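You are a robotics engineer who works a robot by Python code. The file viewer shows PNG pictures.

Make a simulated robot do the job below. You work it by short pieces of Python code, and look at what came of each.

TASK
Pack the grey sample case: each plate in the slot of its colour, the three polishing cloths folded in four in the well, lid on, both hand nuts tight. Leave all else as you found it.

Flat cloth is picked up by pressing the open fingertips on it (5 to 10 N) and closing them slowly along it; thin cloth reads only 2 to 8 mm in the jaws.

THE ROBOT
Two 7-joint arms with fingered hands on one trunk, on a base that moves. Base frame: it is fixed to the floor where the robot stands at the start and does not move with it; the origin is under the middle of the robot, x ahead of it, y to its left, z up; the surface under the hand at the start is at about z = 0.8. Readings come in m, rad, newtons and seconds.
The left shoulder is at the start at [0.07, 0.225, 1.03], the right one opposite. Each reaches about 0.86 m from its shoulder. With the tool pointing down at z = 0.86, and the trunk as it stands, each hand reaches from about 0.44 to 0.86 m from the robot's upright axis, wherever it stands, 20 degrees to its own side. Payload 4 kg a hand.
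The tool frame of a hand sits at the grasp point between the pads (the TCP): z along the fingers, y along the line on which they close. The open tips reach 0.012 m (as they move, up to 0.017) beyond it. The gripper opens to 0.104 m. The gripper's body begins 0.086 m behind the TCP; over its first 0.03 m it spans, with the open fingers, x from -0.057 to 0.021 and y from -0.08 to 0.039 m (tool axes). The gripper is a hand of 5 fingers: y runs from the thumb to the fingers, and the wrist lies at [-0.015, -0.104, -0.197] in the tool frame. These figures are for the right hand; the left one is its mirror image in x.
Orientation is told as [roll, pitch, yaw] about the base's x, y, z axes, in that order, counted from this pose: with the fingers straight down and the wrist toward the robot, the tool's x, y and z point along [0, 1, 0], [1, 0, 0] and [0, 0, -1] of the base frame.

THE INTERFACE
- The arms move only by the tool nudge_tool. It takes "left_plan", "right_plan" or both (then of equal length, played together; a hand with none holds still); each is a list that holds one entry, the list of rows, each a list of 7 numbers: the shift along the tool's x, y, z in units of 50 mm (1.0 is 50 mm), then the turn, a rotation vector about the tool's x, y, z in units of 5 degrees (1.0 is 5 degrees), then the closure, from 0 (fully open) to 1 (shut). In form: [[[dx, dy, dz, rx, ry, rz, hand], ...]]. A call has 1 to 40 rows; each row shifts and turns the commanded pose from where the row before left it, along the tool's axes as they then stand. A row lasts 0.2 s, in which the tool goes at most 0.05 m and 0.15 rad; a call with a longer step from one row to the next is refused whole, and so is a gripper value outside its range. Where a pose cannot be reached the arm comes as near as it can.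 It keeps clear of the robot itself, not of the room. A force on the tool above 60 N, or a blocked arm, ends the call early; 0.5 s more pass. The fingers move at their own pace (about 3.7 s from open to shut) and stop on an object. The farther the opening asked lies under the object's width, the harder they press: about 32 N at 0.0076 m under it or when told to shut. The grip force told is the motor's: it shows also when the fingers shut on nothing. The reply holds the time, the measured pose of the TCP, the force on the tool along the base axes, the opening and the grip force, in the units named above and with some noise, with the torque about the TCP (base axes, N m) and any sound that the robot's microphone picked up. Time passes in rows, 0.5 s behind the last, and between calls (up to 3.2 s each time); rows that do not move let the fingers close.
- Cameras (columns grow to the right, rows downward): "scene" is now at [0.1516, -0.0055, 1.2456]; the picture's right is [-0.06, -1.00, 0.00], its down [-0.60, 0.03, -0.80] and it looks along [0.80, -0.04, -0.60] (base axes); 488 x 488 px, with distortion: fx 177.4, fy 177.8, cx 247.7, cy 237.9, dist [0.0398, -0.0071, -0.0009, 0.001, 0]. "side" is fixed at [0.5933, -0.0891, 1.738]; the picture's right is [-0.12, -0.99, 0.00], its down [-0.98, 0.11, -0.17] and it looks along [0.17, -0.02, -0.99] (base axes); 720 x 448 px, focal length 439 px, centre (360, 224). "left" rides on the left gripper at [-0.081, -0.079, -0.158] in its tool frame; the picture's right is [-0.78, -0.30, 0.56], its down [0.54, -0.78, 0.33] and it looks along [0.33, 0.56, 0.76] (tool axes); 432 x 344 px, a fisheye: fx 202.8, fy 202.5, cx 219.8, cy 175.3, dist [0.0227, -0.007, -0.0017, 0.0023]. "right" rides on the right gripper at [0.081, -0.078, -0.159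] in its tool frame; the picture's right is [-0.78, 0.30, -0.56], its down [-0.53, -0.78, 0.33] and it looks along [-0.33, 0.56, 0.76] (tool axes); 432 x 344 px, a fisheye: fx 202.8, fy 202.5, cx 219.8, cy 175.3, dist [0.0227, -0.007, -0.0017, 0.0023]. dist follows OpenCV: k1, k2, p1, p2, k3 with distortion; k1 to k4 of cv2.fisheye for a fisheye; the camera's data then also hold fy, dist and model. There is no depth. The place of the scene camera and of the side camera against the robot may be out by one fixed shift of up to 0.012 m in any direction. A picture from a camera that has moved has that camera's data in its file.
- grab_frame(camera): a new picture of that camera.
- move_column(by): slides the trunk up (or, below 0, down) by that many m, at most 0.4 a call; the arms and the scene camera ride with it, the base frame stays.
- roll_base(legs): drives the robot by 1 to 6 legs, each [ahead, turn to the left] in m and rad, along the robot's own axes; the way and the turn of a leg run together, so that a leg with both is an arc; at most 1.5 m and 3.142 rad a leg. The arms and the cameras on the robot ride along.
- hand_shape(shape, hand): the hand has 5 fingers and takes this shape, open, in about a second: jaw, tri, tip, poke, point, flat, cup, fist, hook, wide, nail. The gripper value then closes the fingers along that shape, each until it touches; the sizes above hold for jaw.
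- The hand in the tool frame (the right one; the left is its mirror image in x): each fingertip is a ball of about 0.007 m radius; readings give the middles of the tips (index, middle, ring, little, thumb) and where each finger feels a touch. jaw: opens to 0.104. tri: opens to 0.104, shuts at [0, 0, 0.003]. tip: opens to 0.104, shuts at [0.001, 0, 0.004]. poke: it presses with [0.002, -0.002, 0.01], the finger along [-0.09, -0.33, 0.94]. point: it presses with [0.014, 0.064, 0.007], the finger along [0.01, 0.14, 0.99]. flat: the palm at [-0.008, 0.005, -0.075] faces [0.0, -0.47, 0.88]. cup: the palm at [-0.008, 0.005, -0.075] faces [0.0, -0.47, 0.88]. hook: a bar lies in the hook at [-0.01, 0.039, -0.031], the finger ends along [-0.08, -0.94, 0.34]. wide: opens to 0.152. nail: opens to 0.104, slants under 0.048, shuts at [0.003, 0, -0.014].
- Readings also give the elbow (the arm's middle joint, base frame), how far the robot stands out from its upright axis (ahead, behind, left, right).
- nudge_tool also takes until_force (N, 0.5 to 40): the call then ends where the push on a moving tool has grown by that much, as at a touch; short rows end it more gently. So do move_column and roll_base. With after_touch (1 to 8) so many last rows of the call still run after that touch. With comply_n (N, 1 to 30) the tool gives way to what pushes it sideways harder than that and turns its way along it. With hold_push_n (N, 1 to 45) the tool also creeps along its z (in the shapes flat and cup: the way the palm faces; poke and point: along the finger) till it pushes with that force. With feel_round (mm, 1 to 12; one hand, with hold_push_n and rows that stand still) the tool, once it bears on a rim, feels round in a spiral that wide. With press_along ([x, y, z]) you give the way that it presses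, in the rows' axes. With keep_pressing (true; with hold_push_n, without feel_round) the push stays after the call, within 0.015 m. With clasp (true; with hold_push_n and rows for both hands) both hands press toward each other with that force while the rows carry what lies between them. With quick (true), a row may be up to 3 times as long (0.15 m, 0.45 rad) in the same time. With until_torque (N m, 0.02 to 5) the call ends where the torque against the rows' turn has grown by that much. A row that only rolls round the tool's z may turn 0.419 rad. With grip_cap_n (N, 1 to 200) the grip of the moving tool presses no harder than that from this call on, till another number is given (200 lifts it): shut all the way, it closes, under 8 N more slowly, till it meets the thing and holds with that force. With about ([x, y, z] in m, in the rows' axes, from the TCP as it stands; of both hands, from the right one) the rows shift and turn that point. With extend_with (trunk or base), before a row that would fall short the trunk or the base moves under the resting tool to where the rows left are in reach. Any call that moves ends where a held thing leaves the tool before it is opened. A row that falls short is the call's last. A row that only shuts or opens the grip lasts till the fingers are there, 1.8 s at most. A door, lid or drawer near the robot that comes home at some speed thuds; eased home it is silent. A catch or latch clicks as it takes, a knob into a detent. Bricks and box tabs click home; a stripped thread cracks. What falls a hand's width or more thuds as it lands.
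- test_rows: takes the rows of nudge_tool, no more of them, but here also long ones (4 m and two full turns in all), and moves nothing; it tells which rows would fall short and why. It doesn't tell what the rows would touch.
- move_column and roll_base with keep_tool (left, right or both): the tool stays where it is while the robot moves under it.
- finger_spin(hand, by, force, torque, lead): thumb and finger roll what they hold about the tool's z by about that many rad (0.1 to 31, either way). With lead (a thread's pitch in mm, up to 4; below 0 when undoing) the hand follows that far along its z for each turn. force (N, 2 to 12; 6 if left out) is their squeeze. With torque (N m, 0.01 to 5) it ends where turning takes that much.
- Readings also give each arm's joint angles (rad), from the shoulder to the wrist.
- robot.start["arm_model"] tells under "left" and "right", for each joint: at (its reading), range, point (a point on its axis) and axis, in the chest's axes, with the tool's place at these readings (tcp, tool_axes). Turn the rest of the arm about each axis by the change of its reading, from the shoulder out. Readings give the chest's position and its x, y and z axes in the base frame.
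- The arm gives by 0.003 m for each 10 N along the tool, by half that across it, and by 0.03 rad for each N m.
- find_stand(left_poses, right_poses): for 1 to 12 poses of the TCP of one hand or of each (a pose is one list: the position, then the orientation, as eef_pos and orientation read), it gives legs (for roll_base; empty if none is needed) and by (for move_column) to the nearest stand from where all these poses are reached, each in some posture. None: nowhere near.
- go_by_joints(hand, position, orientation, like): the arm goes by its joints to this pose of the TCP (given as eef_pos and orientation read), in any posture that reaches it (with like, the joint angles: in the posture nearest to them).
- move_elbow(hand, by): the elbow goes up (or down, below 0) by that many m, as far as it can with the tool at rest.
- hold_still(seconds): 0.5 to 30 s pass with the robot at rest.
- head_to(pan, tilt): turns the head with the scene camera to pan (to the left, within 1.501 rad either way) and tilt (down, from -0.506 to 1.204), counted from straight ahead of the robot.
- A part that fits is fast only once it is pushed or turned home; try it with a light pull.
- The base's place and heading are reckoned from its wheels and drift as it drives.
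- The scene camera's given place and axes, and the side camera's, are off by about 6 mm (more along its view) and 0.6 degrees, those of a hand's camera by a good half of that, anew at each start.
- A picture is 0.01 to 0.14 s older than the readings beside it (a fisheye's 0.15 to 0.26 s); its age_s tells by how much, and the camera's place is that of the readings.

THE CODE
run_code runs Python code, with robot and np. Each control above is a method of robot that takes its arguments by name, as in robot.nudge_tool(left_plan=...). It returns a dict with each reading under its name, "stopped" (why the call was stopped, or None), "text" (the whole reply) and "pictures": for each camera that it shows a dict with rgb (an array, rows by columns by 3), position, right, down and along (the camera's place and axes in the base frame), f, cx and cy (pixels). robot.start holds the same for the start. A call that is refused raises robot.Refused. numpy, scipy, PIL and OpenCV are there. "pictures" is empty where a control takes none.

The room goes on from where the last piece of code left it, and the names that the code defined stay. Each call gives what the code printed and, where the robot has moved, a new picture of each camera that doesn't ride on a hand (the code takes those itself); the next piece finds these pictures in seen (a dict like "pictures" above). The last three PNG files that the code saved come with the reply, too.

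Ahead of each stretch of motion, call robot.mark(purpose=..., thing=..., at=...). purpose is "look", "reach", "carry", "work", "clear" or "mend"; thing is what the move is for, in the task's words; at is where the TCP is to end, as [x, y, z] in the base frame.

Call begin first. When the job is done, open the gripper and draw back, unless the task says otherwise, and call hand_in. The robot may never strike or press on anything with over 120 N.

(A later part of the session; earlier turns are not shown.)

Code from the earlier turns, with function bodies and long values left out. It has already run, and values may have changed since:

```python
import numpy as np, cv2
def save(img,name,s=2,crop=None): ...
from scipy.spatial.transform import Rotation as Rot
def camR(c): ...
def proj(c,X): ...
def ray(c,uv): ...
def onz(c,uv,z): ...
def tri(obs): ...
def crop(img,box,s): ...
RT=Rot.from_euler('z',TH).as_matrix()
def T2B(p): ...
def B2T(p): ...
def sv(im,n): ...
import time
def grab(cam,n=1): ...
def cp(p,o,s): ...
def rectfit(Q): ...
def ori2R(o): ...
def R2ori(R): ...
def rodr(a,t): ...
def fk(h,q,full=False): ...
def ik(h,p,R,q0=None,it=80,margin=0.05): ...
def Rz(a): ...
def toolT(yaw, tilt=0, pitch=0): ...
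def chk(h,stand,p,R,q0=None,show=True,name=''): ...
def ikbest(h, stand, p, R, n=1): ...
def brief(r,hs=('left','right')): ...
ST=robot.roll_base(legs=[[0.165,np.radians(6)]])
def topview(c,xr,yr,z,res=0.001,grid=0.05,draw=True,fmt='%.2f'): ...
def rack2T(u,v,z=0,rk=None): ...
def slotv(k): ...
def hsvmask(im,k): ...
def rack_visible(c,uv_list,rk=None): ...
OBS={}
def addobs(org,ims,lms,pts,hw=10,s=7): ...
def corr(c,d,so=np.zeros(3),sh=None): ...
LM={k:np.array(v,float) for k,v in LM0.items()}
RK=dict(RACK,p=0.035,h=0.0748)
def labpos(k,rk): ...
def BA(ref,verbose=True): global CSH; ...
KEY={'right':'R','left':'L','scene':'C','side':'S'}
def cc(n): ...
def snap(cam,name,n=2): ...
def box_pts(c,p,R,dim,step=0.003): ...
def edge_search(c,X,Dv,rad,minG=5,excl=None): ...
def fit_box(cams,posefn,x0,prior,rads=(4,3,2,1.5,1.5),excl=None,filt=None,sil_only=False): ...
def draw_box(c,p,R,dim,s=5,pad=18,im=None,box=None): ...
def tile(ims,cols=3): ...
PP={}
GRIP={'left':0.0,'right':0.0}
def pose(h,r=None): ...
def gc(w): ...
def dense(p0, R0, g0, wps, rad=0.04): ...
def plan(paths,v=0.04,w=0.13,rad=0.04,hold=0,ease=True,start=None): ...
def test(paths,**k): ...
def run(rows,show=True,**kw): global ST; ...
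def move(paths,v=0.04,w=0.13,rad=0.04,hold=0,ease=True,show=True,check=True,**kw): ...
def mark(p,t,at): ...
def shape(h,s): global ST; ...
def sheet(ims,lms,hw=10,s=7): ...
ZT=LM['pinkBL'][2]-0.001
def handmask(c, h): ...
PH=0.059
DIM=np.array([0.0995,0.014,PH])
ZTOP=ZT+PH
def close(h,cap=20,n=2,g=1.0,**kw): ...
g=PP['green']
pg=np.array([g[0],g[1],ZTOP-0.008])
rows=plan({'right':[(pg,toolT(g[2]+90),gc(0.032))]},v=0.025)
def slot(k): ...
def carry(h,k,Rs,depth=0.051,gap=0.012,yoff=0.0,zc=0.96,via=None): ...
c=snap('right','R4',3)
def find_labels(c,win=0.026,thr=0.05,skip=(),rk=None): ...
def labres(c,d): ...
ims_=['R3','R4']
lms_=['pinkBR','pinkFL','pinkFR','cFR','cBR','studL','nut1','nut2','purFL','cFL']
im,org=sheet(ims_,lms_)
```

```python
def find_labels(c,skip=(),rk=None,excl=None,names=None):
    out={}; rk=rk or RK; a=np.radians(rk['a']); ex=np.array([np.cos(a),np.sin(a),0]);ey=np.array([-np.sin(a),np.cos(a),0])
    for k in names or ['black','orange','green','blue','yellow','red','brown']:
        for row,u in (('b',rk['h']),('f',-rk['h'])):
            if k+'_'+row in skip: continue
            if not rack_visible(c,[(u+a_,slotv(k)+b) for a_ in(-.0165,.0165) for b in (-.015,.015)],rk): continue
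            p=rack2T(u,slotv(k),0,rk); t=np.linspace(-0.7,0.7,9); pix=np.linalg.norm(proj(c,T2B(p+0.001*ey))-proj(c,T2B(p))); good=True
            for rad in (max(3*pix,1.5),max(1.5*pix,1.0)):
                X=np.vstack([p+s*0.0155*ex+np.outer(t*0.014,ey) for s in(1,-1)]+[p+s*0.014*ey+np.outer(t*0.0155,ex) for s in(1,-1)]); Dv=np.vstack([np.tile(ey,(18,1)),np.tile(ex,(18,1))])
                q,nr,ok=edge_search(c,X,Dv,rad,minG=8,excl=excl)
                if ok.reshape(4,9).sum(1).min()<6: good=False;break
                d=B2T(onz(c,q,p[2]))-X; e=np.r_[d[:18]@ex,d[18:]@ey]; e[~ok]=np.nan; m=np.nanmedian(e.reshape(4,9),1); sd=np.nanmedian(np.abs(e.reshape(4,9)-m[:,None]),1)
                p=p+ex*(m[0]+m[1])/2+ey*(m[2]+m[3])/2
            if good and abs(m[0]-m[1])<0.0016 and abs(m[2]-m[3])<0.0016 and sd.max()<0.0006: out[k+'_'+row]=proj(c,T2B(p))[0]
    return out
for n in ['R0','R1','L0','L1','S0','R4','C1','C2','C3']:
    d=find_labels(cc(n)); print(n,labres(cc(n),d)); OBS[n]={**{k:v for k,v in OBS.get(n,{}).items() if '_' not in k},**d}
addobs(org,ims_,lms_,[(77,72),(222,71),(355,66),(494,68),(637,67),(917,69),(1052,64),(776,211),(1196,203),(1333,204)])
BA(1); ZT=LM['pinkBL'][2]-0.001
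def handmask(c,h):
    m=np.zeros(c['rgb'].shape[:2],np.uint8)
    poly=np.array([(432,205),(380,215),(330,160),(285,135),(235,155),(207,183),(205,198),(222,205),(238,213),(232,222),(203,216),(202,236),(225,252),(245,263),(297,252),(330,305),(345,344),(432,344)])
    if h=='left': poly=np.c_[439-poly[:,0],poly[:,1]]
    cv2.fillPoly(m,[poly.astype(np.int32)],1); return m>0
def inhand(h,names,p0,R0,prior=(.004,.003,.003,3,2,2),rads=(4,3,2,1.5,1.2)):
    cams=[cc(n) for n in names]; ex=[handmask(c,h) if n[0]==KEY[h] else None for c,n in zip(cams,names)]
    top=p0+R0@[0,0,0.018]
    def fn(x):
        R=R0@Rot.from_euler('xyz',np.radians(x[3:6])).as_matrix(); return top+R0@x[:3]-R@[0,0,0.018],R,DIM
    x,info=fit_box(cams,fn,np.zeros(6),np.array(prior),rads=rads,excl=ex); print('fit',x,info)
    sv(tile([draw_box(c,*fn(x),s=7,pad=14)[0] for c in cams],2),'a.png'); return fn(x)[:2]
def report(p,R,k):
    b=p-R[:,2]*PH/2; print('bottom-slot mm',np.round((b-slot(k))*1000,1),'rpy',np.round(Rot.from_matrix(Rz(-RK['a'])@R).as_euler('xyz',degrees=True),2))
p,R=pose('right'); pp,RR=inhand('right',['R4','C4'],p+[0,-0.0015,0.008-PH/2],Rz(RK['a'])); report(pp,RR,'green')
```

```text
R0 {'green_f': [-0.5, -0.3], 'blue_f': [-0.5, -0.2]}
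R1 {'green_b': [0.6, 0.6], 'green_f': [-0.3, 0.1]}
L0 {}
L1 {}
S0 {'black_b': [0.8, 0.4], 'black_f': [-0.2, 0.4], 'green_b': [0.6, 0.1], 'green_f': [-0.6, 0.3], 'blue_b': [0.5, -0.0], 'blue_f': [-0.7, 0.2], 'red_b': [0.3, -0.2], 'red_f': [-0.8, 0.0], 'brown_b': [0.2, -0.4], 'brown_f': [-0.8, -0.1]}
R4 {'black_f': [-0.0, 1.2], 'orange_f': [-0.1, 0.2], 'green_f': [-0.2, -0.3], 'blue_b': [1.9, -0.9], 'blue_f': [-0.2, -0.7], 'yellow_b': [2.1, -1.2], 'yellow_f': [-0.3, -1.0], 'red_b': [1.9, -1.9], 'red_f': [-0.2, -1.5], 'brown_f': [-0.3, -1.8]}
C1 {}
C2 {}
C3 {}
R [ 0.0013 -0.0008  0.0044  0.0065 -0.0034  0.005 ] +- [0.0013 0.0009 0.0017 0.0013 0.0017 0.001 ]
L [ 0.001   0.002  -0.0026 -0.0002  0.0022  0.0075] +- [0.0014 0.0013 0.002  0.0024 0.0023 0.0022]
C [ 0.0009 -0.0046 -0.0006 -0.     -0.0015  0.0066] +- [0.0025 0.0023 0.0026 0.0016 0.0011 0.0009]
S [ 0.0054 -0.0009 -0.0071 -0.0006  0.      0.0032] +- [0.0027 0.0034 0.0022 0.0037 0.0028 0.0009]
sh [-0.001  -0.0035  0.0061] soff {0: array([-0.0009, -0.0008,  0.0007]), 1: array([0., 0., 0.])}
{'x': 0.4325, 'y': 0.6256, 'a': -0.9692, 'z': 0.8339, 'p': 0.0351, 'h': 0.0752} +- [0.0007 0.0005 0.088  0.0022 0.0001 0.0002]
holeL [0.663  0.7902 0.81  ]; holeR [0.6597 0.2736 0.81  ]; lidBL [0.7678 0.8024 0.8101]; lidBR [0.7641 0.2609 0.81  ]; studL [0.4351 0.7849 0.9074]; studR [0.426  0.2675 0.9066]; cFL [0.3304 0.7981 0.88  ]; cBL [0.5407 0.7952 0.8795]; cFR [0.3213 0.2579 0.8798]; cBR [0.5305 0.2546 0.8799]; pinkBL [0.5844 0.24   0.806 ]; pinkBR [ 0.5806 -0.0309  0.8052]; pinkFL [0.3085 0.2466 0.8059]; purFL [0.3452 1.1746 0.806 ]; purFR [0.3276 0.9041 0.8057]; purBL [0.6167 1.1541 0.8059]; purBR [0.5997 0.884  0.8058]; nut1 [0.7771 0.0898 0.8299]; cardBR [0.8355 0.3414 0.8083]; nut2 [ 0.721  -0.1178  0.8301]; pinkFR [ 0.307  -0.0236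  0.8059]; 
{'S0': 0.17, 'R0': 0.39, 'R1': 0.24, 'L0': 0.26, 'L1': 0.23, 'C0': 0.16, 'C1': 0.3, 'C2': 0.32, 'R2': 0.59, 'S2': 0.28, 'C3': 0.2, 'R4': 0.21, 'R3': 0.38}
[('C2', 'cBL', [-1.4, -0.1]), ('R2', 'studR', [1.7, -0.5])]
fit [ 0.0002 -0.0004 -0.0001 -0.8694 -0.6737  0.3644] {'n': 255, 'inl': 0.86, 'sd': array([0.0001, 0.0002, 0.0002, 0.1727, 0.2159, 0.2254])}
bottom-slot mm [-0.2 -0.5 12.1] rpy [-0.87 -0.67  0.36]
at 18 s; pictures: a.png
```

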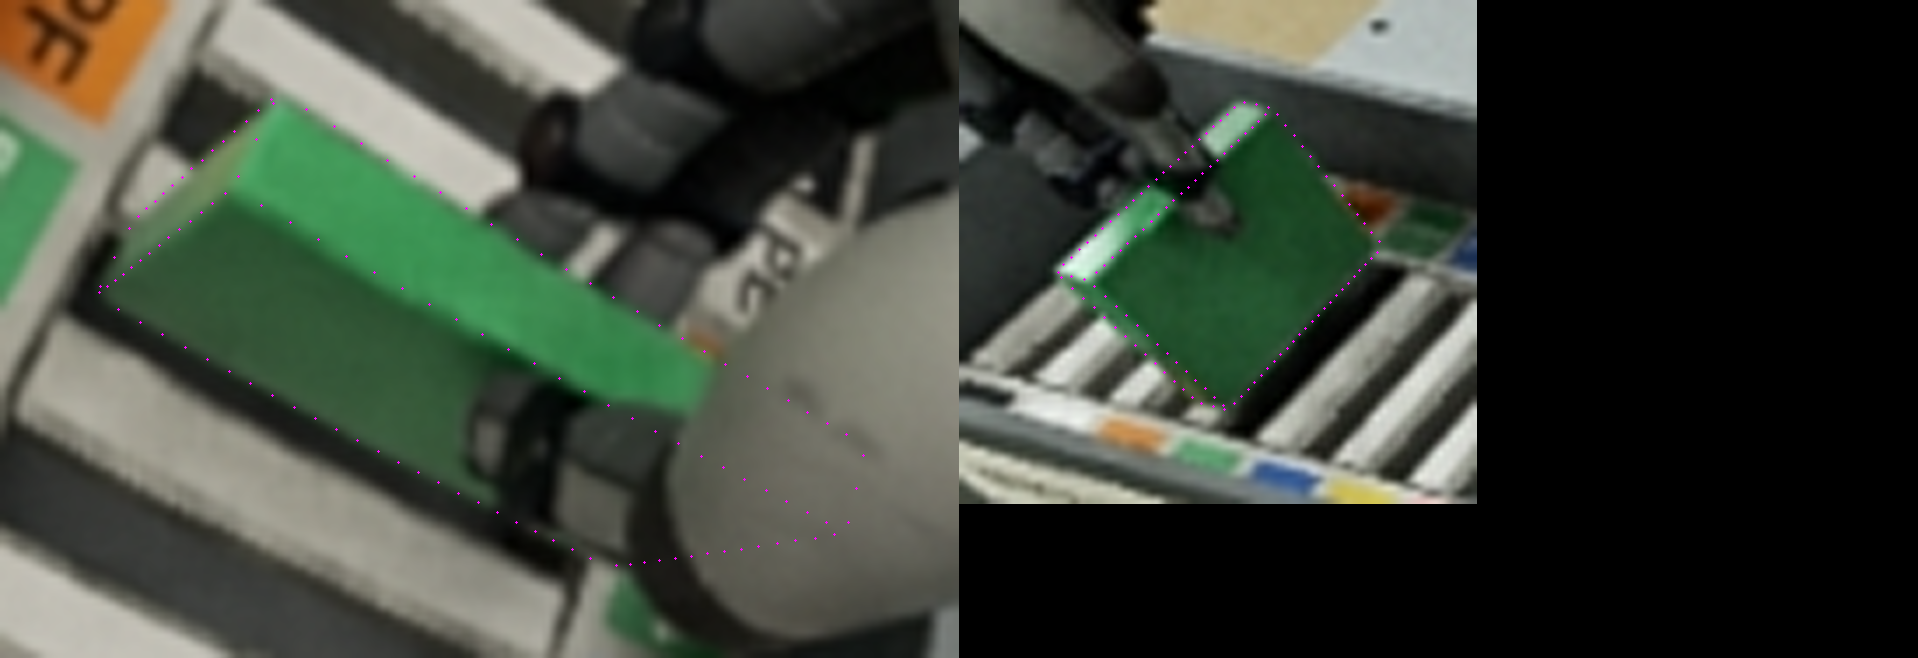

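```python
p,R=pose('right'); mark('carry','green plate',[p[0],p[1],0.86])
move({'right':[([p[0]+0.0002,p[1]+0.0003,p[2]-0.008],toolT(90+RK['a'])),([p[0]+0.0002,p[1]+0.0003,0.856],None)]},v=0.008,rad=0.002,until_force=6)
c=snap('right','R5',2); save(c['rgb'],'r.png',3)
```

```text
t 20.5 stopped: stopped in row 7 (right hand): the force on the tool changed by as much as was asked; the commanded pose now lies on the row's line, as far along as the tool got base [0.0613, 0.005, 0.037] chest z 1.0251
right T [0.4317 0.6446 0.8636] oriT [ 0.   0.1 89.2] F_T [0.1 0.3 0.5] M [ 0.3   0.03 -0.12] open 0.0078 grip 20.2 q [ 1.54  0.1  -1.34  0.86  1.3  -1.08  0.15] elb [0.46 0.23 1.02]
  > right_touch: [[0.0084, 0.0065, 0.0042], [-0.0085, 0.0058, 0.0038], -, -, [-0.0001, -0.0093, 0.0035]]
  > right joints allow a turn about the tool's z of: [1.222, -0.524]
  > stops so far: 1
  > stopped in row 7 (right hand): the force on the tool changed by as much as was asked; the commanded pose now lies on the row's line, as far along as the tool got
at 20 s; pictures: scene, side, r.png
```

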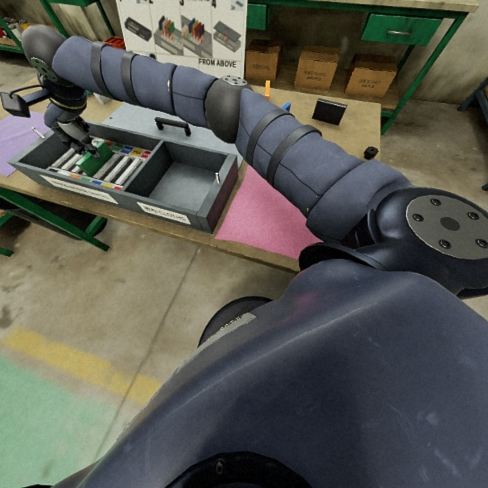

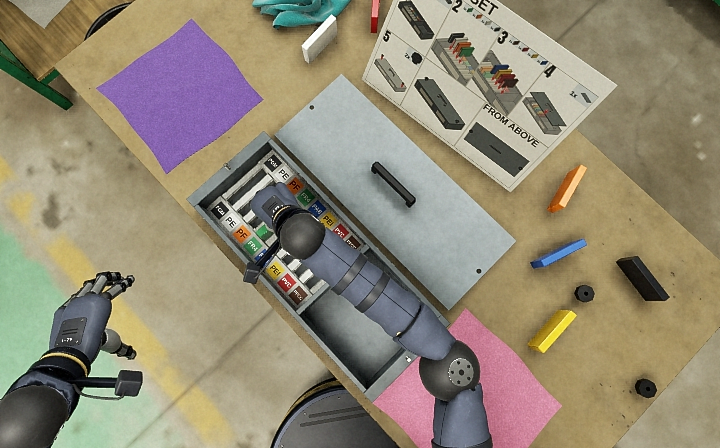

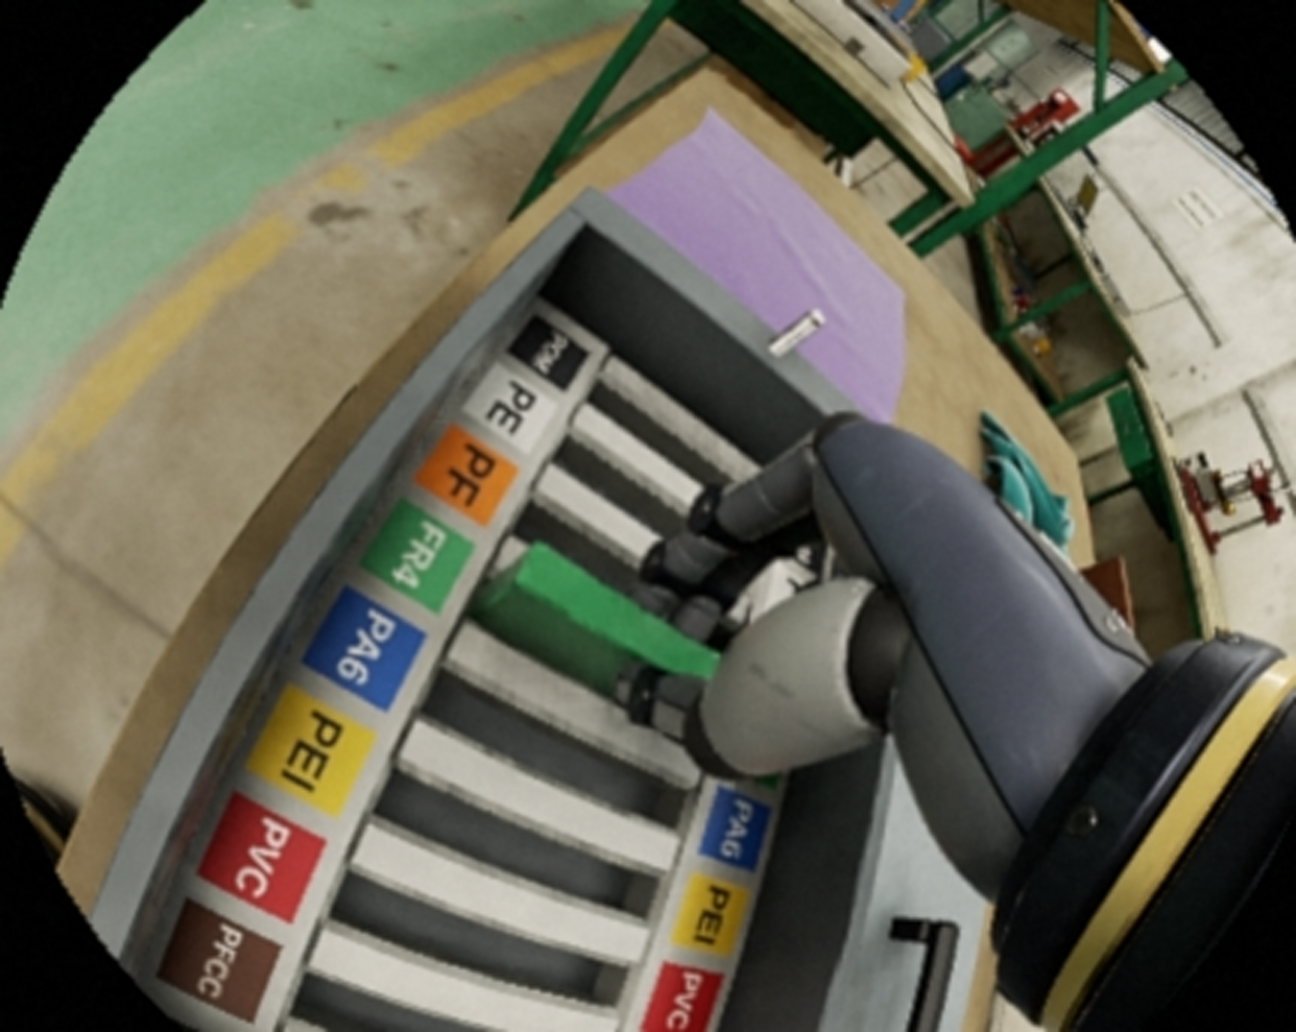

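```python
def release_rows(h,w=0.02,n=1): return [[0,0,0,0,0,0,gc(w)]]*n
def refit(k):
    cams=[cc('S0'),cc('C1')]+([cc('C0')] if k!='black' else [])
    fn=lambda x:(np.array([x[0],x[1],ZT+x[5]/2]),Rz(x[2]),x[3:6])
    x,info=fit_box(cams,fn,[*PP[k],0.1,0.014,0.06],np.array([.005,.005,3,.003,.002,.003]),rads=(2,1.5,1.5,1.2)); PP[k]=x[:3]; print(k,x)
for k in ['blue','yellow','orange','black']: refit(k)
ZTOP=ZT+PH; GD=0.006
def let_go(h,thing,w=0.02):
    p,R=pose(h); mark('clear',thing,p+[0,0,0.05]); run({h:release_rows(h,w)},show=False)
def to_plate(h,k,Rg,zc=0.935,ymid=-0.0015,via=None):
    g=PP[k]; pg=np.array([g[0],g[1],ZTOP-GD])-Rg[:,1]*ymid*0.5; p,R=pose(h)
    wps=[([p[0],p[1],zc],R,None)]+(via or [])+[(pg+[0,0,zc-pg[2]-0.01],Rg,gc(0.04)),(pg+[0,0,0.02],Rg,gc(0.036)),(pg,Rg,gc(0.034))]
    rows=plan({h:wps},rad=0.04); t=robot.test_rows(**{h+'_plan':[rows[h]]})['text']; assert 'would fall short' not in t,t
    rows[h]+=[[0,0,0,0,0,0,1.0]]*2; mark('reach',k+' plate',pg); run(rows,grip_cap_n=20)
let_go('right','green plate'); print(ST['right_opening'],ST['right_grasp_force'])
to_plate('right','blue',toolT(PP['blue'][2]+90))
c=snap('right','R6',1); save(c['rgb'],'r.png',2)
```

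```text
blue [  0.7968   0.1853 -18.6649   0.0983   0.0139   0.0584]
yellow [0.6697 0.0929 0.6548 0.0993 0.0149 0.0578]
orange [ 0.9142  0.2633 12.7768  0.0989  0.0141  0.0597]
black [ 0.8805  0.0298 79.0019  0.0989  0.0148  0.0573]
0.0187 0.1
t 28.1 stopped: None base [0.0613, 0.005, 0.037] chest z 1.0253
right T [0.7959 0.1848 0.8547] oriT [ 0.2 -0.2 71.1] F_T [-0.3  1.5  0.2] M [ 0.   -0.06  0.06] open 0.0083 grip 20.4 q [ 1.34  1.37 -1.19  1.33  1.73 -1.09 -0.39] elb [ 0.57 -0.15  1.01]
  > left_mean force: [0.99, -0.47, -0.22]
  > right_mean force: [0.89, 1.06, 0.33]
  > right_touch: [[0.009, 0.0048, 0.0045], [-0.0065, 0.005, 0.0036], -, -, [0.0013, -0.0094, 0.0032]]
  > right joints allow a turn about the tool's z of: [2.967, -1.047]
  > stops so far: 1
at 28 s; pictures: scene, side, r.png
```

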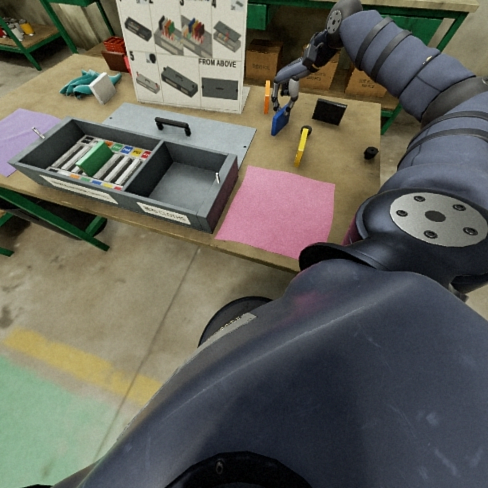

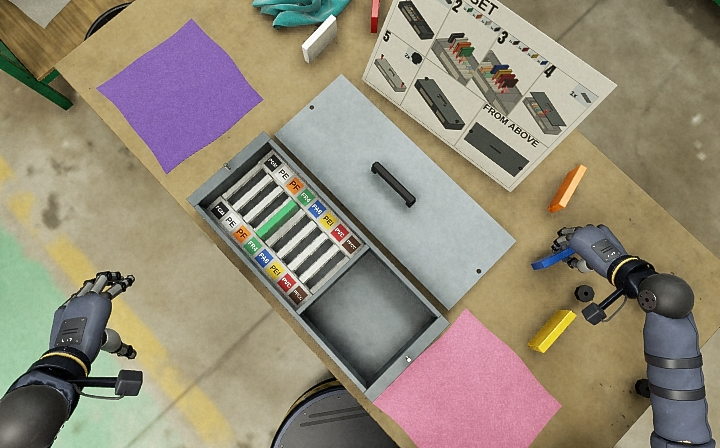

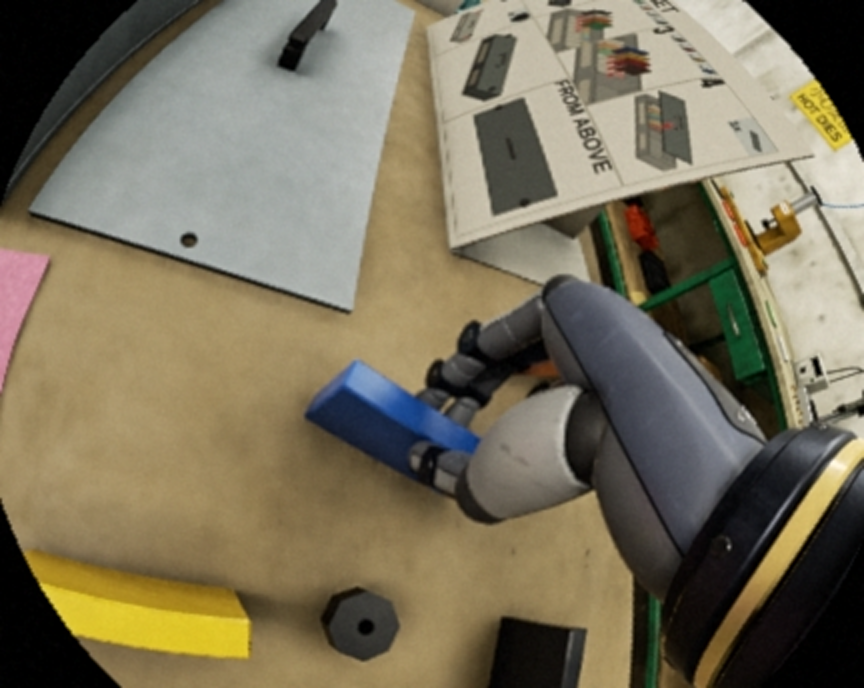

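```python
import re,ast
def cmdpos(h):
    t=robot.test_rows(**{h+'_plan':[[[0,0,0,0,0,0,GRIP[h]]]]})['text']
    l=[x for x in t.split('\n') if x.startswith(h+' fingertips at')][0]; tips=np.array(ast.literal_eval(l[l.index('[['):]))
    R=ori2R(ST[h+'_orientation']); return B2T((tips-np.array(ST[h+'_fingertips'])@R.T).mean(0))
print(cmdpos('right'),pose('right')[0])
dep=pose('right')[0][2]-ZT; print(dep)
carry('right','blue',toolT(90+RK['a']),depth=dep,yoff=0.002)
def check_slot(h,k,dep,Rg=None):
    global NI
    NI+=1; n=KEY[h]+str(NI); snap(h,n,2); snap('scene','C%d'%NI,2)
    print(labres(cc(n),find_labels(cc(n),excl=handmask(cc(n),h))))
    p,R=pose(h); pp,RR=inhand(h,[n,'C%d'%NI],p-0.002*R[:,1]+[0,0,PH/2-dep],Rz(RK['a'])); report(pp,RR,k); return pp,RR
NI=10
pp,RR=check_slot('right','blue',dep); print(cmdpos('right'),pose('right')[0])
```

```text
[0.7956 0.1852 0.8542] [0.7959 0.1848 0.8547]
0.04967792816219718
t 32.3 stopped: None base [0.0613, 0.005, 0.037] chest z 1.0266
right T [0.4312 0.6106 0.8956] oriT [ 0.3 -0.1 89.2] F_T [0.6 2.4 0.7] M [-0.23  0.09  0.01] open 0.0083 grip 19.9 q [ 1.55  0.22 -1.3   1.09  1.28 -1.17  0.26] elb [0.49 0.21 1.03]
  > right_touch: [[0.0091, 0.0049, 0.004], [-0.0077, 0.005, 0.0034], -, -, [0.0006, -0.0102, 0.0029]]
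  > right joints allow a turn about the tool's z of: [1.571, -0.873]
  > stops so far: 1
{'yellow_f': [-0.4, -0.3]}
fit [-0.0012 -0.0015 -0.0002 -0.7985  0.2643 -0.4858] {'n': 258, 'inl': 0.75, 'sd': array([0.0001, 0.0002, 0.0003, 0.1839, 0.2592, 0.2287])}
bottom-slot mm [-2.4 -1.7 11.8] rpy [-0.8   0.26 -0.49]
[0.4317 0.6099 0.8956] [0.4312 0.6106 0.8956]
at 32 s; pictures: scene, side, a.png
```

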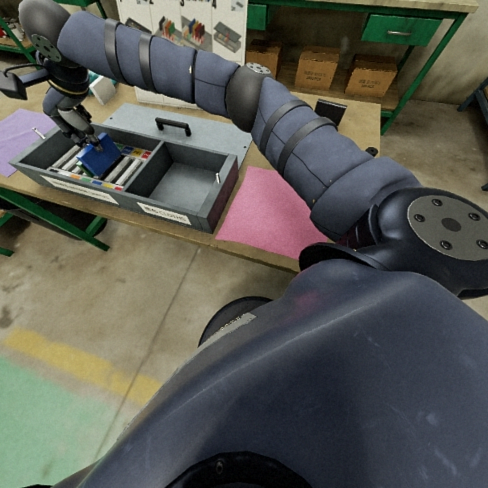

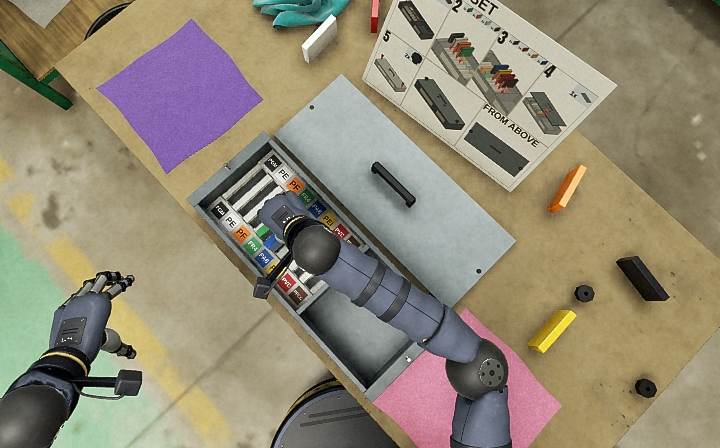

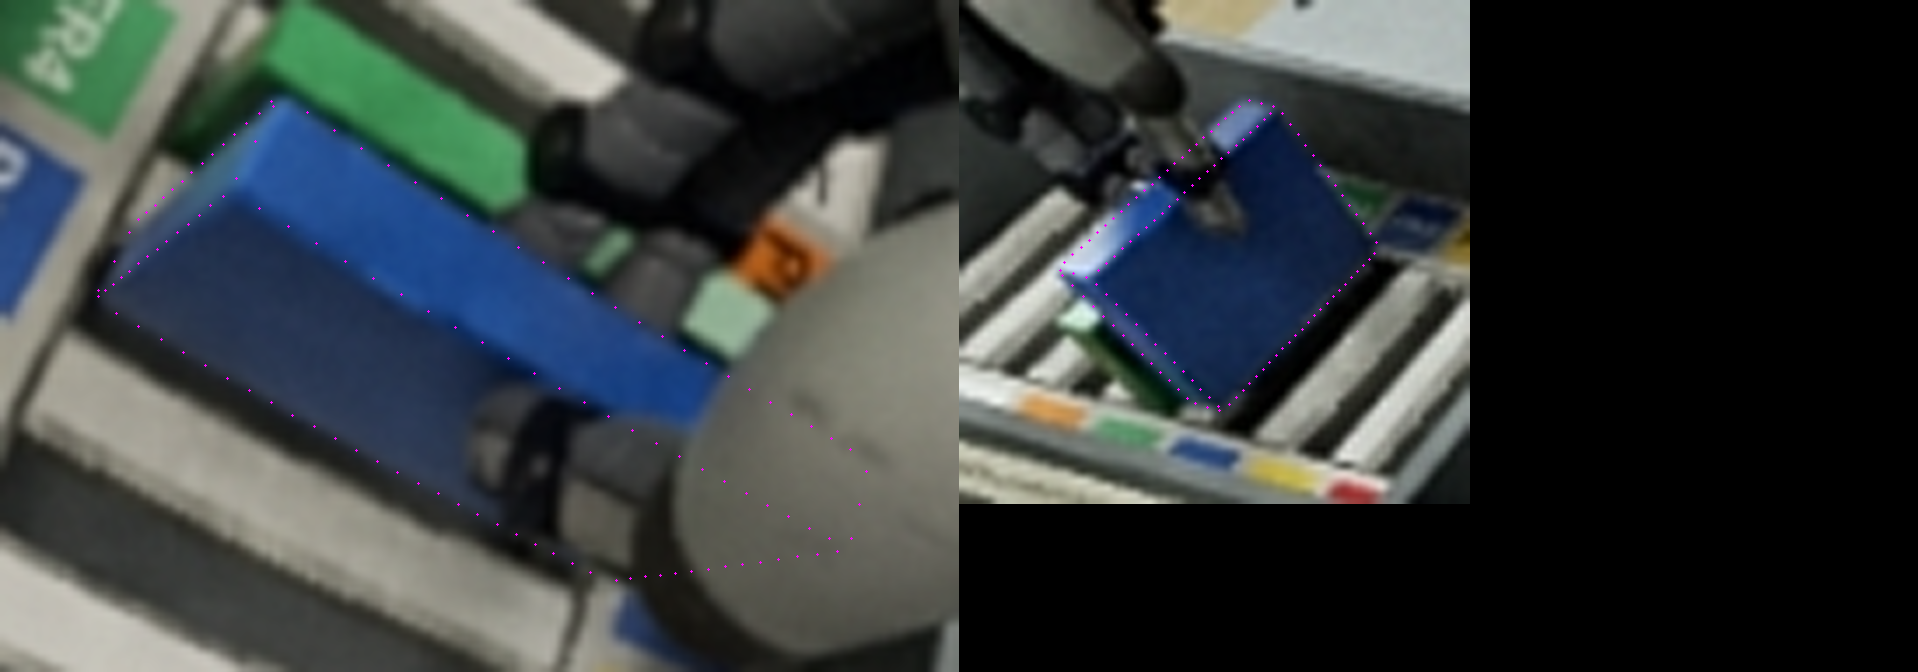

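```python
def insert(h,k,pp,RR,left=0.002):
    p,R=pose(h); b=pp-RR[:,2]*PH/2; e=slot(k)-b; dz=e[2]-0.0213+left
    yaw=Rot.from_matrix(Rz(-RK['a'])@RR).as_euler('xyz',degrees=True)[2]; R2=Rz(-yaw)@R
    a=p+[e[0],e[1],e[2]+0.004]; end=p+[e[0],e[1],dz]; mark('carry',k+' plate',end)
    move({h:[(a,R2),(end,R2)]},v=0.008,rad=0.002,until_force=6); print('wanted z',round(end[2],4))
insert('right','blue',pp,RR)
c=snap('right','R7',1); save(c['rgb'],'r.png',2)
```

```text
t 34.8 stopped: stopped in row 6 (right hand): the force on the tool changed by as much as was asked; the commanded pose now lies on the row's line, as far along as the tool got base [0.0613, 0.005, 0.037] chest z 1.0266
right T [0.435  0.6117 0.8699] oriT [ 0.  -0.5 89.5] F_T [-1.4  1.8  2. ] M [-0.16 -0.29 -0.22] open 0.0076 grip 20.4 q [ 1.51  0.23 -1.31  1.1   1.25 -1.12  0.25] elb [0.5  0.2  1.01]
  > right_touch: [[0.0099, 0.0058, 0.0045], [-0.0066, 0.0061, 0.0032], -, -, [0.0007, -0.0105, 0.0031]]
  > right joints allow a turn about the tool's z of: [1.571, -0.873]
  > stops so far: 1
  > stopped in row 6 (right hand): the force on the tool changed by as much as was asked; the commanded pose now lies on the row's line, as far along as the tool got
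wanted z 0.8645
at 35 s; pictures: scene, side, r.png
```

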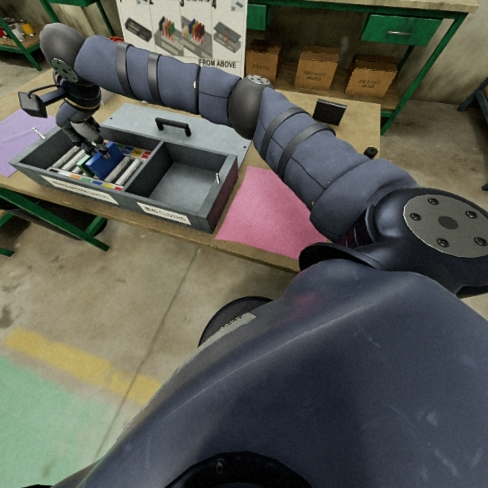

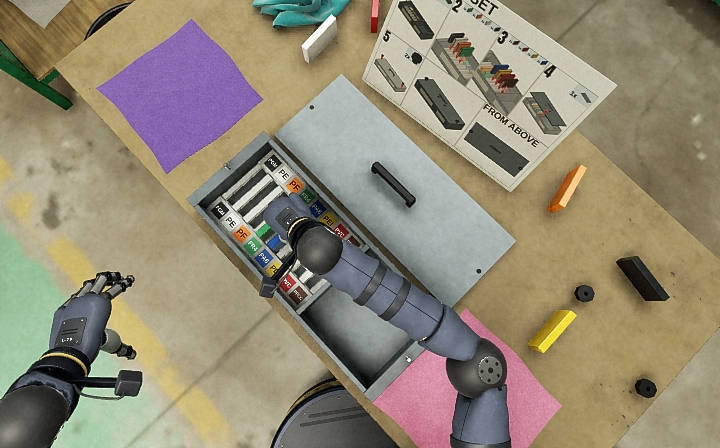

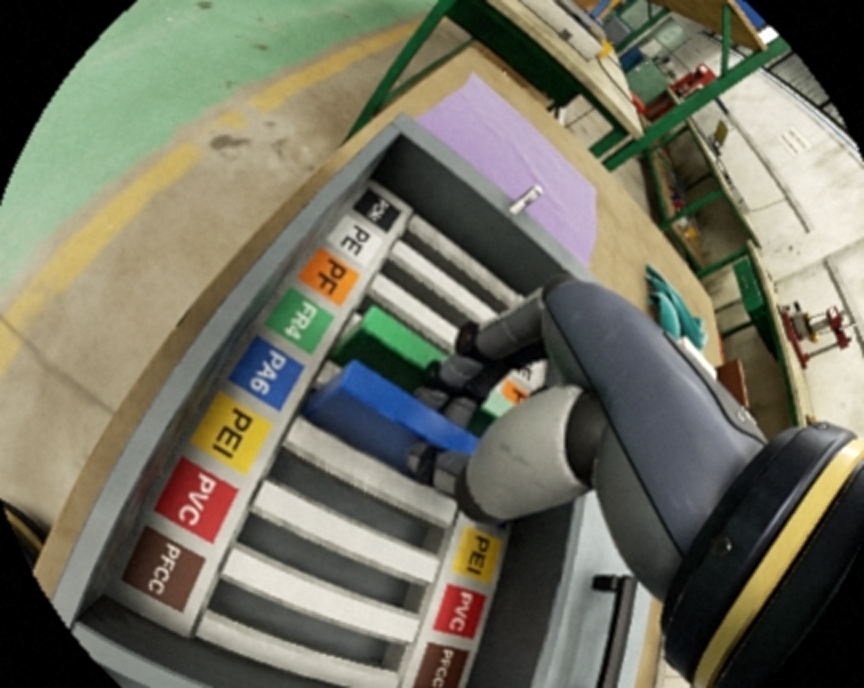

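```python
_plan=plan
def plan(paths,v=0.04,w=0.13,rad=0.04,hold=0,ease=True,start=None):
    if start is None:
        start={}
        for h in paths:
            p,R=pose(h); q=cmdpos(h); start[h]=(q if np.linalg.norm(q-p)>0.0013 else p,R)
    return _plan(paths,v,w,rad,hold,ease,start)
let_go('right','blue plate',0.017); print(ST['right_opening'],ST['right_grasp_force'],cmdpos('right'),pose('right')[0])
GD=0.005
to_plate('right','yellow',toolT(PP['yellow'][2]+90))
dep=pose('right')[0][2]-ZT
if ST['right_opening']>0.005:
    carry('right','yellow',toolT(90+RK['a']),depth=dep,yoff=0.003); pp,RR=check_slot('right','yellow',dep)
```

```text
0.0151 0.0 [0.4343 0.6114 0.8683] [0.4342 0.6105 0.87  ]
t 42.6 stopped: None base [0.0613, 0.005, 0.037] chest z 1.0264
right T [0.6713 0.0944 0.861 ] oriT [-0.2 -0.1 91. ] F_T [0.2 2.  2.9] M [-0.05 -0.05 -0.07] open 0.0061 grip 19.5 q [ 1.29  1.78 -1.25  1.8   2.04 -1.08 -0.71] elb [ 0.5  -0.26  1.05]
  > left_mean force: [0.68, 0.13, 1.41]
  > right_mean force: [1.92, 1.23, 1.69]
  > right_touch: [[0.0075, 0.0044, 0.0038], [-0.0075, 0.0055, 0.0042], -, -, [-0.0002, -0.0096, 0.0037]]
  > right joints allow a turn about the tool's z of: [2.094, -2.618]
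  > stops so far: 1
t 46.8 stopped: None base [0.0613, 0.005, 0.037] chest z 1.0306
right T [0.4332 0.5773 0.8987] oriT [ 0.2  0.1 89.1] F_T [-0.9  1.6  0.4] M [-0.05 -0.15 -0.16] open 0.0061 grip 20.1 q [ 1.51  0.32 -1.25  1.28  1.22 -1.23  0.32] elb [0.52 0.18 1.02]
  > right_touch: [[0.0074, 0.0047, 0.0046], [-0.0081, 0.0049, 0.0033], -, -, [-0.0001, -0.0098, 0.0029]]
  > right joints allow a turn about the tool's z of: [1.92, -1.047]
  > stops so far: 1
{'green_f': [0.2, -0.2], 'blue_f': [0.2, -0.3], 'yellow_f': [0.1, -0.2], 'brown_b': [-0.3, -0.5], 'brown_f': [0.2, -0.2]}
fit [-0.0021 -0.0018 -0.0004 -1.6893 -0.4333  2.0177] {'n': 270, 'inl': 0.84, 'sd': array([0.0001, 0.0002, 0.0002, 0.218 , 0.2248, 0.2027])}
bottom-slot mm [-0.2 -1.   8.5] rpy [-1.69 -0.43  2.02]
at 47 s; pictures: scene, side, a.png
```

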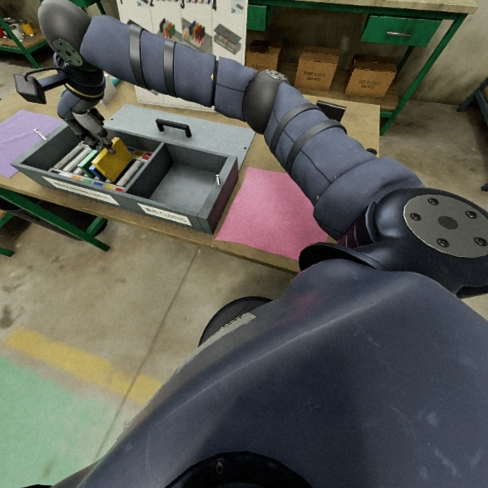

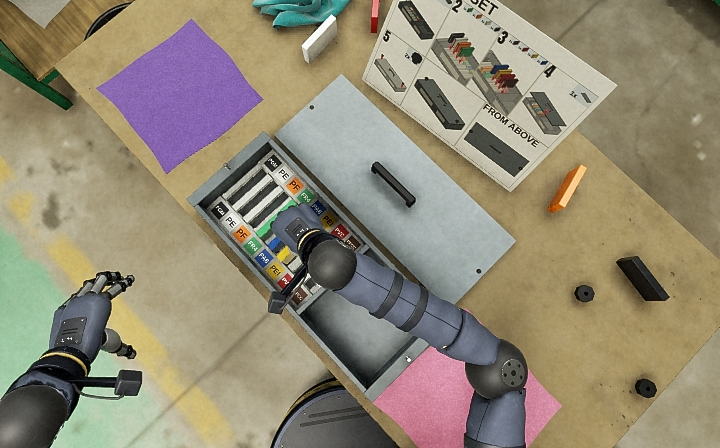

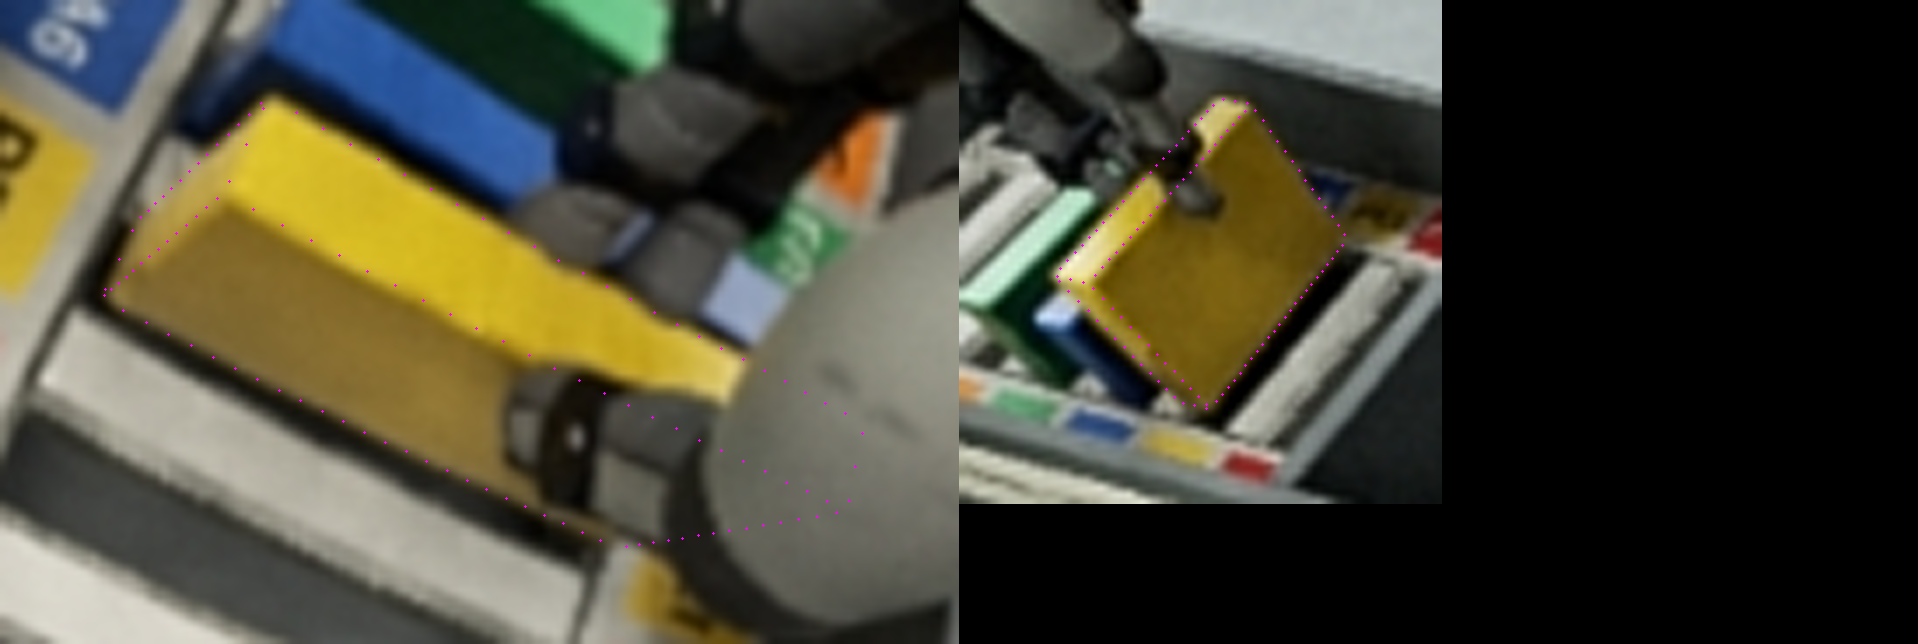

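```python
def cmdpose(h):
    def tips(d):
        t=robot.test_rows(**{h+'_plan':[[[*d,0,0,0,GRIP[h]]]]})['text']
        l=[x for x in t.split('\n') if x.startswith(h+' fingertips at')][0]; return np.array(ast.literal_eval(l[l.index('[['):])).mean(0)
    a=tips([0,0,0]); ex=(tips([30,0,0])-a)/1.5; ey=(tips([0,30,0])-a)/1.5
    U,_,Vt=np.linalg.svd(np.stack([ex,ey,np.cross(ex,ey)],1)); R=U@Vt
    return B2T(a-R@np.array(ST[h+'_fingertips']).mean(0)),RT.T@R
t=time.time(); q,Rq=cmdpose('right'); print(time.time()-t,q,np.degrees(R2ori(Rq)),pose('right')[0],np.degrees(R2ori(pose('right')[1])))
def plan(paths,v=0.04,w=0.13,rad=0.04,hold=0,ease=True,start=None):
    return _plan(paths,v,w,rad,hold,ease,start or {h:cmdpose(h) for h in paths})
def insert(h,k,pp,RR,zmin=0.8715,left=0.001):
    p,R=cmdpose(h); pm=pose(h)[0]; b=pp-RR[:,2]*PH/2; e=slot(k)-b; dz=max(e[2]-0.0213+left,zmin-pm[2])
    yaw=Rot.from_matrix(Rz(-RK['a'])@RR).as_euler('xyz',degrees=True)[2]; R2=Rz(-yaw)@R
    a=p+[e[0],e[1],min(e[2]+0.004,-0.001)]; end=p+[e[0],e[1],dz]; mark('carry',k+' plate',end)
    move({h:[(a,R2),(end,R2)]},v=0.008,rad=0.002,until_force=6); print('wanted z',round(end[2],4),'bottom over rack top',round(-e[2]+pose(h)[0][2]-pm[2],4))
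    return -e[2]+pose(h)[0][2]-pm[2]
d=insert('right','yellow',pp,RR)
if d<-0.008: let_go('right','yellow plate',0.018); print(ST['right_opening'],ST['right_grasp_force'])
c=snap('right','R8',1); save(c['rgb'],'r.png',2)
```

```text
1.0921871662139893 [0.4328 0.5767 0.899 ] [-0.0382  0.1146 88.8156] [0.4332 0.5773 0.8987] [ 0.1719  0.1146 89.1277]
t 48.6 stopped: None base [0.0613, 0.005, 0.037] chest z 1.0306
right T [0.4329 0.5779 0.8715] oriT [-0.3  0.1 86.8] F_T [0.3 0.3 0. ] M [-0.03 -0.04  0.22] open 0.0065 grip 20.1 q [ 1.46  0.33 -1.27  1.3   1.16 -1.2   0.39] elb [0.52 0.18 1.  ]
  > right_touch: [[0.0081, 0.0043, 0.0038], [-0.0086, 0.004, 0.0032], -, -, [0.0002, -0.0095, 0.003]]
  > right joints allow a turn about the tool's z of: [1.92, -1.222]
  > stops so far: 1
wanted z 0.8718 bottom over rack top -0.0187
0.0175 0.0
at 50 s; pictures: scene, side, r.png
```

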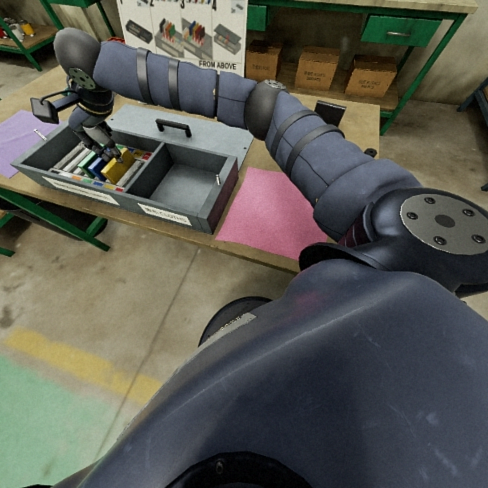

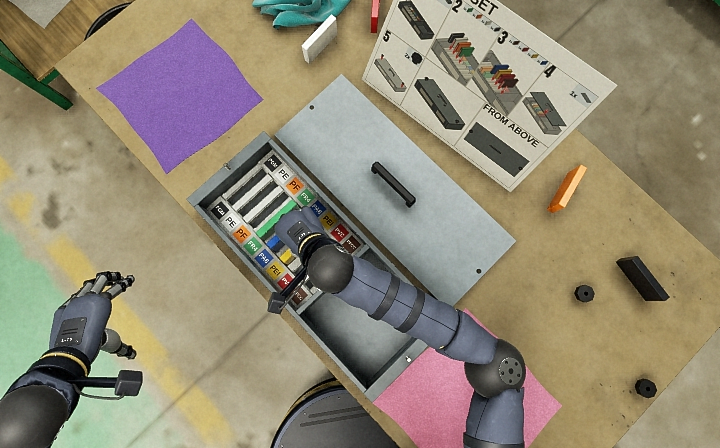

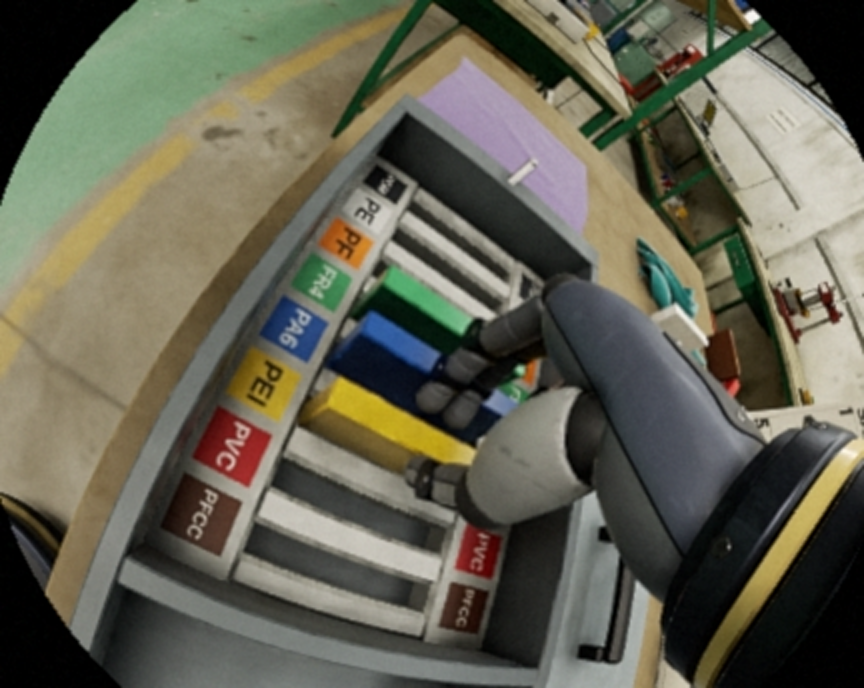

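```python
c=cc('R8'); p,R=pose('right')
c4=cc('R5')
def tool_ray(c,p,R,uv,x):
    o=R.T@(B2T(c['position'])-p); d=R.T@B2T(ray(c,uv)[0]); return o+d*(x-o[0])/d[0]
p5,R5=np.array([0.4317,0.6446,0.8636]),toolT(89.2)
for n,uv,x in [('DIP',(655,562),0.013),('PIP',(703,510),0.015),('MCP',(835,437),0.02),('thIP',(645,690),0.007),('thMP',(705,745),0.008)]:
    print(n,tool_ray(c4,p5,R5,np.array(uv)/3,x))
for st in [(0.086,0.244,75,1.03),(0.036,0.25,89,1.03),(0.036,0.2,70,1.03)]:
  for tl in (0,-10,-20,-30):
    p=np.array([*PP['orange'][:2],0.858]); print(st,tl,ikbest('right',st,p,toolT(102.8,tl))[1],ikbest('right',st,p+[-0.02,0,0.08],toolT(102.8,tl))[1],ikbest('right',st,slot('orange')+[0,0,0.04],toolT(89,tl))[1],ikbest('right',st,slot('black')+[0,0,0.1],toolT(89,0))[1])
```

```text
DIP [ 0.013   0.0211 -0.0081]
PIP [ 0.015   0.0299 -0.0314]
MCP [ 0.02    0.0198 -0.0883]
thIP [ 0.007  -0.0213 -0.0177]
thMP [ 0.008  -0.0398 -0.0532]
(0.086, 0.244, 75, 1.03) 0 0.25 0.25 0.35 0.45
(0.086, 0.244, 75, 1.03) -10 0.45 0.45 0.35 0.45
(0.086, 0.244, 75, 1.03) -20 0.45 0.45 0.25 0.45
(0.086, 0.244, 75, 1.03) -30 0.45 0.45 0.25 0.45
(0.036, 0.25, 89, 1.03) 0 0 0 0.25 0.45
(0.036, 0.25, 89, 1.03) -10 0 0 0.15 0.45
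(0.036, 0.25, 89, 1.03) -20 0 0.35 0.15 0.45
(0.036, 0.25, 89, 1.03) -30 0.45 0.35 0.05 0.45
(0.036, 0.2, 70, 1.03) 0 0 0 0.45 0.45
(0.036, 0.2, 70, 1.03) -10 0 0.35 0.45 0.45
(0.036, 0.2, 70, 1.03) -20 0.45 0.45 0.45 0.45
(0.036, 0.2, 70, 1.03) -30 0.45 0.45 0.45 0.45
at 50 s; pictures: none, as the robot has not moved
```

```python
def to_plate(h,k,Rg,zc=0.935,ymid=-0.0025,via=None,xoff=0.0,gd=0.005,wopen=0.036):
    g=PP[k]; ax=Rz(g[2])[:,0]; ax=ax*np.sign(ax@Rg[:,0]); pg=np.array([g[0],g[1],ZTOP-gd])-Rg[:,1]*ymid*0.4+ax*xoff; p,R=pose(h)
    wps=[([p[0],p[1],zc],R,None)]+(via or [])+[(pg+[0,0,zc-pg[2]-0.01],Rg,gc(wopen+0.004)),(pg+[0,0,0.02],Rg,gc(wopen)),(pg,Rg,gc(wopen-0.002))]
    rows=plan({h:wps},rad=0.04); t=robot.test_rows(**{h+'_plan':[rows[h]]})['text']; assert 'would fall short' not in t,t
    rows[h]+=[[0,0,0,0,0,0,1.0]]*2; mark('reach',k+' plate',pg); run(rows,grip_cap_n=20); print('target',pg)
to_plate('right','black',toolT(PP['black'][2]-90),xoff=0.022,gd=0.005)
dep=pose('right')[0][2]-ZT
c=snap('right','R9',1); save(c['rgb'],'r.png',2)
if ST['right_opening']>0.005:
    p,R=pose('right'); mark('carry','black plate',[0.5,0.42,0.975])
    move({'right':[([p[0],p[1],0.95],R),([0.5,0.40,0.98],toolT(68))]},rad=0.05)
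```

```text
t 56.4 stopped: None base [0.0613, 0.005, 0.037] chest z 1.0271
right T [0.8861 0.0519 0.8592] oriT [  0.1   0.  -10.6] F_T [0.3 0.8 1.7] M [ 0.18  0.16 -0.05] open 0.0083 grip 19.5 q [ 1.35  1.42 -1.21  1.33  0.95 -1.36  1.06] elb [ 0.56 -0.16  1.02]
  > left_mean force: [0.04, -0.51, 1.72]
  > right_mean force: [0.76, 0.28, 1.76]
  > right_touch: [[0.009, 0.0061, 0.0039], [-0.0095, 0.0063, 0.004], -, -, [-0.0001, -0.0083, 0.0034]]
  > right joints allow a turn about the tool's z of: [1.222, -1.571]
  > stops so far: 1
target [0.8856 0.0512 0.859 ]
t 60.4 stopped: None base [0.0613, 0.005, 0.037] chest z 1.0256
right T [0.4989 0.4    0.9797] oriT [ 0.1  0.1 68.3] F_T [ 0.4  1.1 -2. ] M [0.2  0.02 0.05] open 0.0079 grip 19.8 q [ 1.63  0.8  -1.17  1.85  1.28 -1.53  0.75] elb [0.58 0.04 1.05]
  > right_touch: [[0.0095, 0.0064, 0.0035], [-0.0104, 0.0063, 0.0042], -, -, [-0.0001, -0.0085, 0.0038]]
  > right joints allow a turn about the tool's z of: [2.618, -2.269]
  > stops so far: 1
at 60 s; pictures: scene, side, r.png
```

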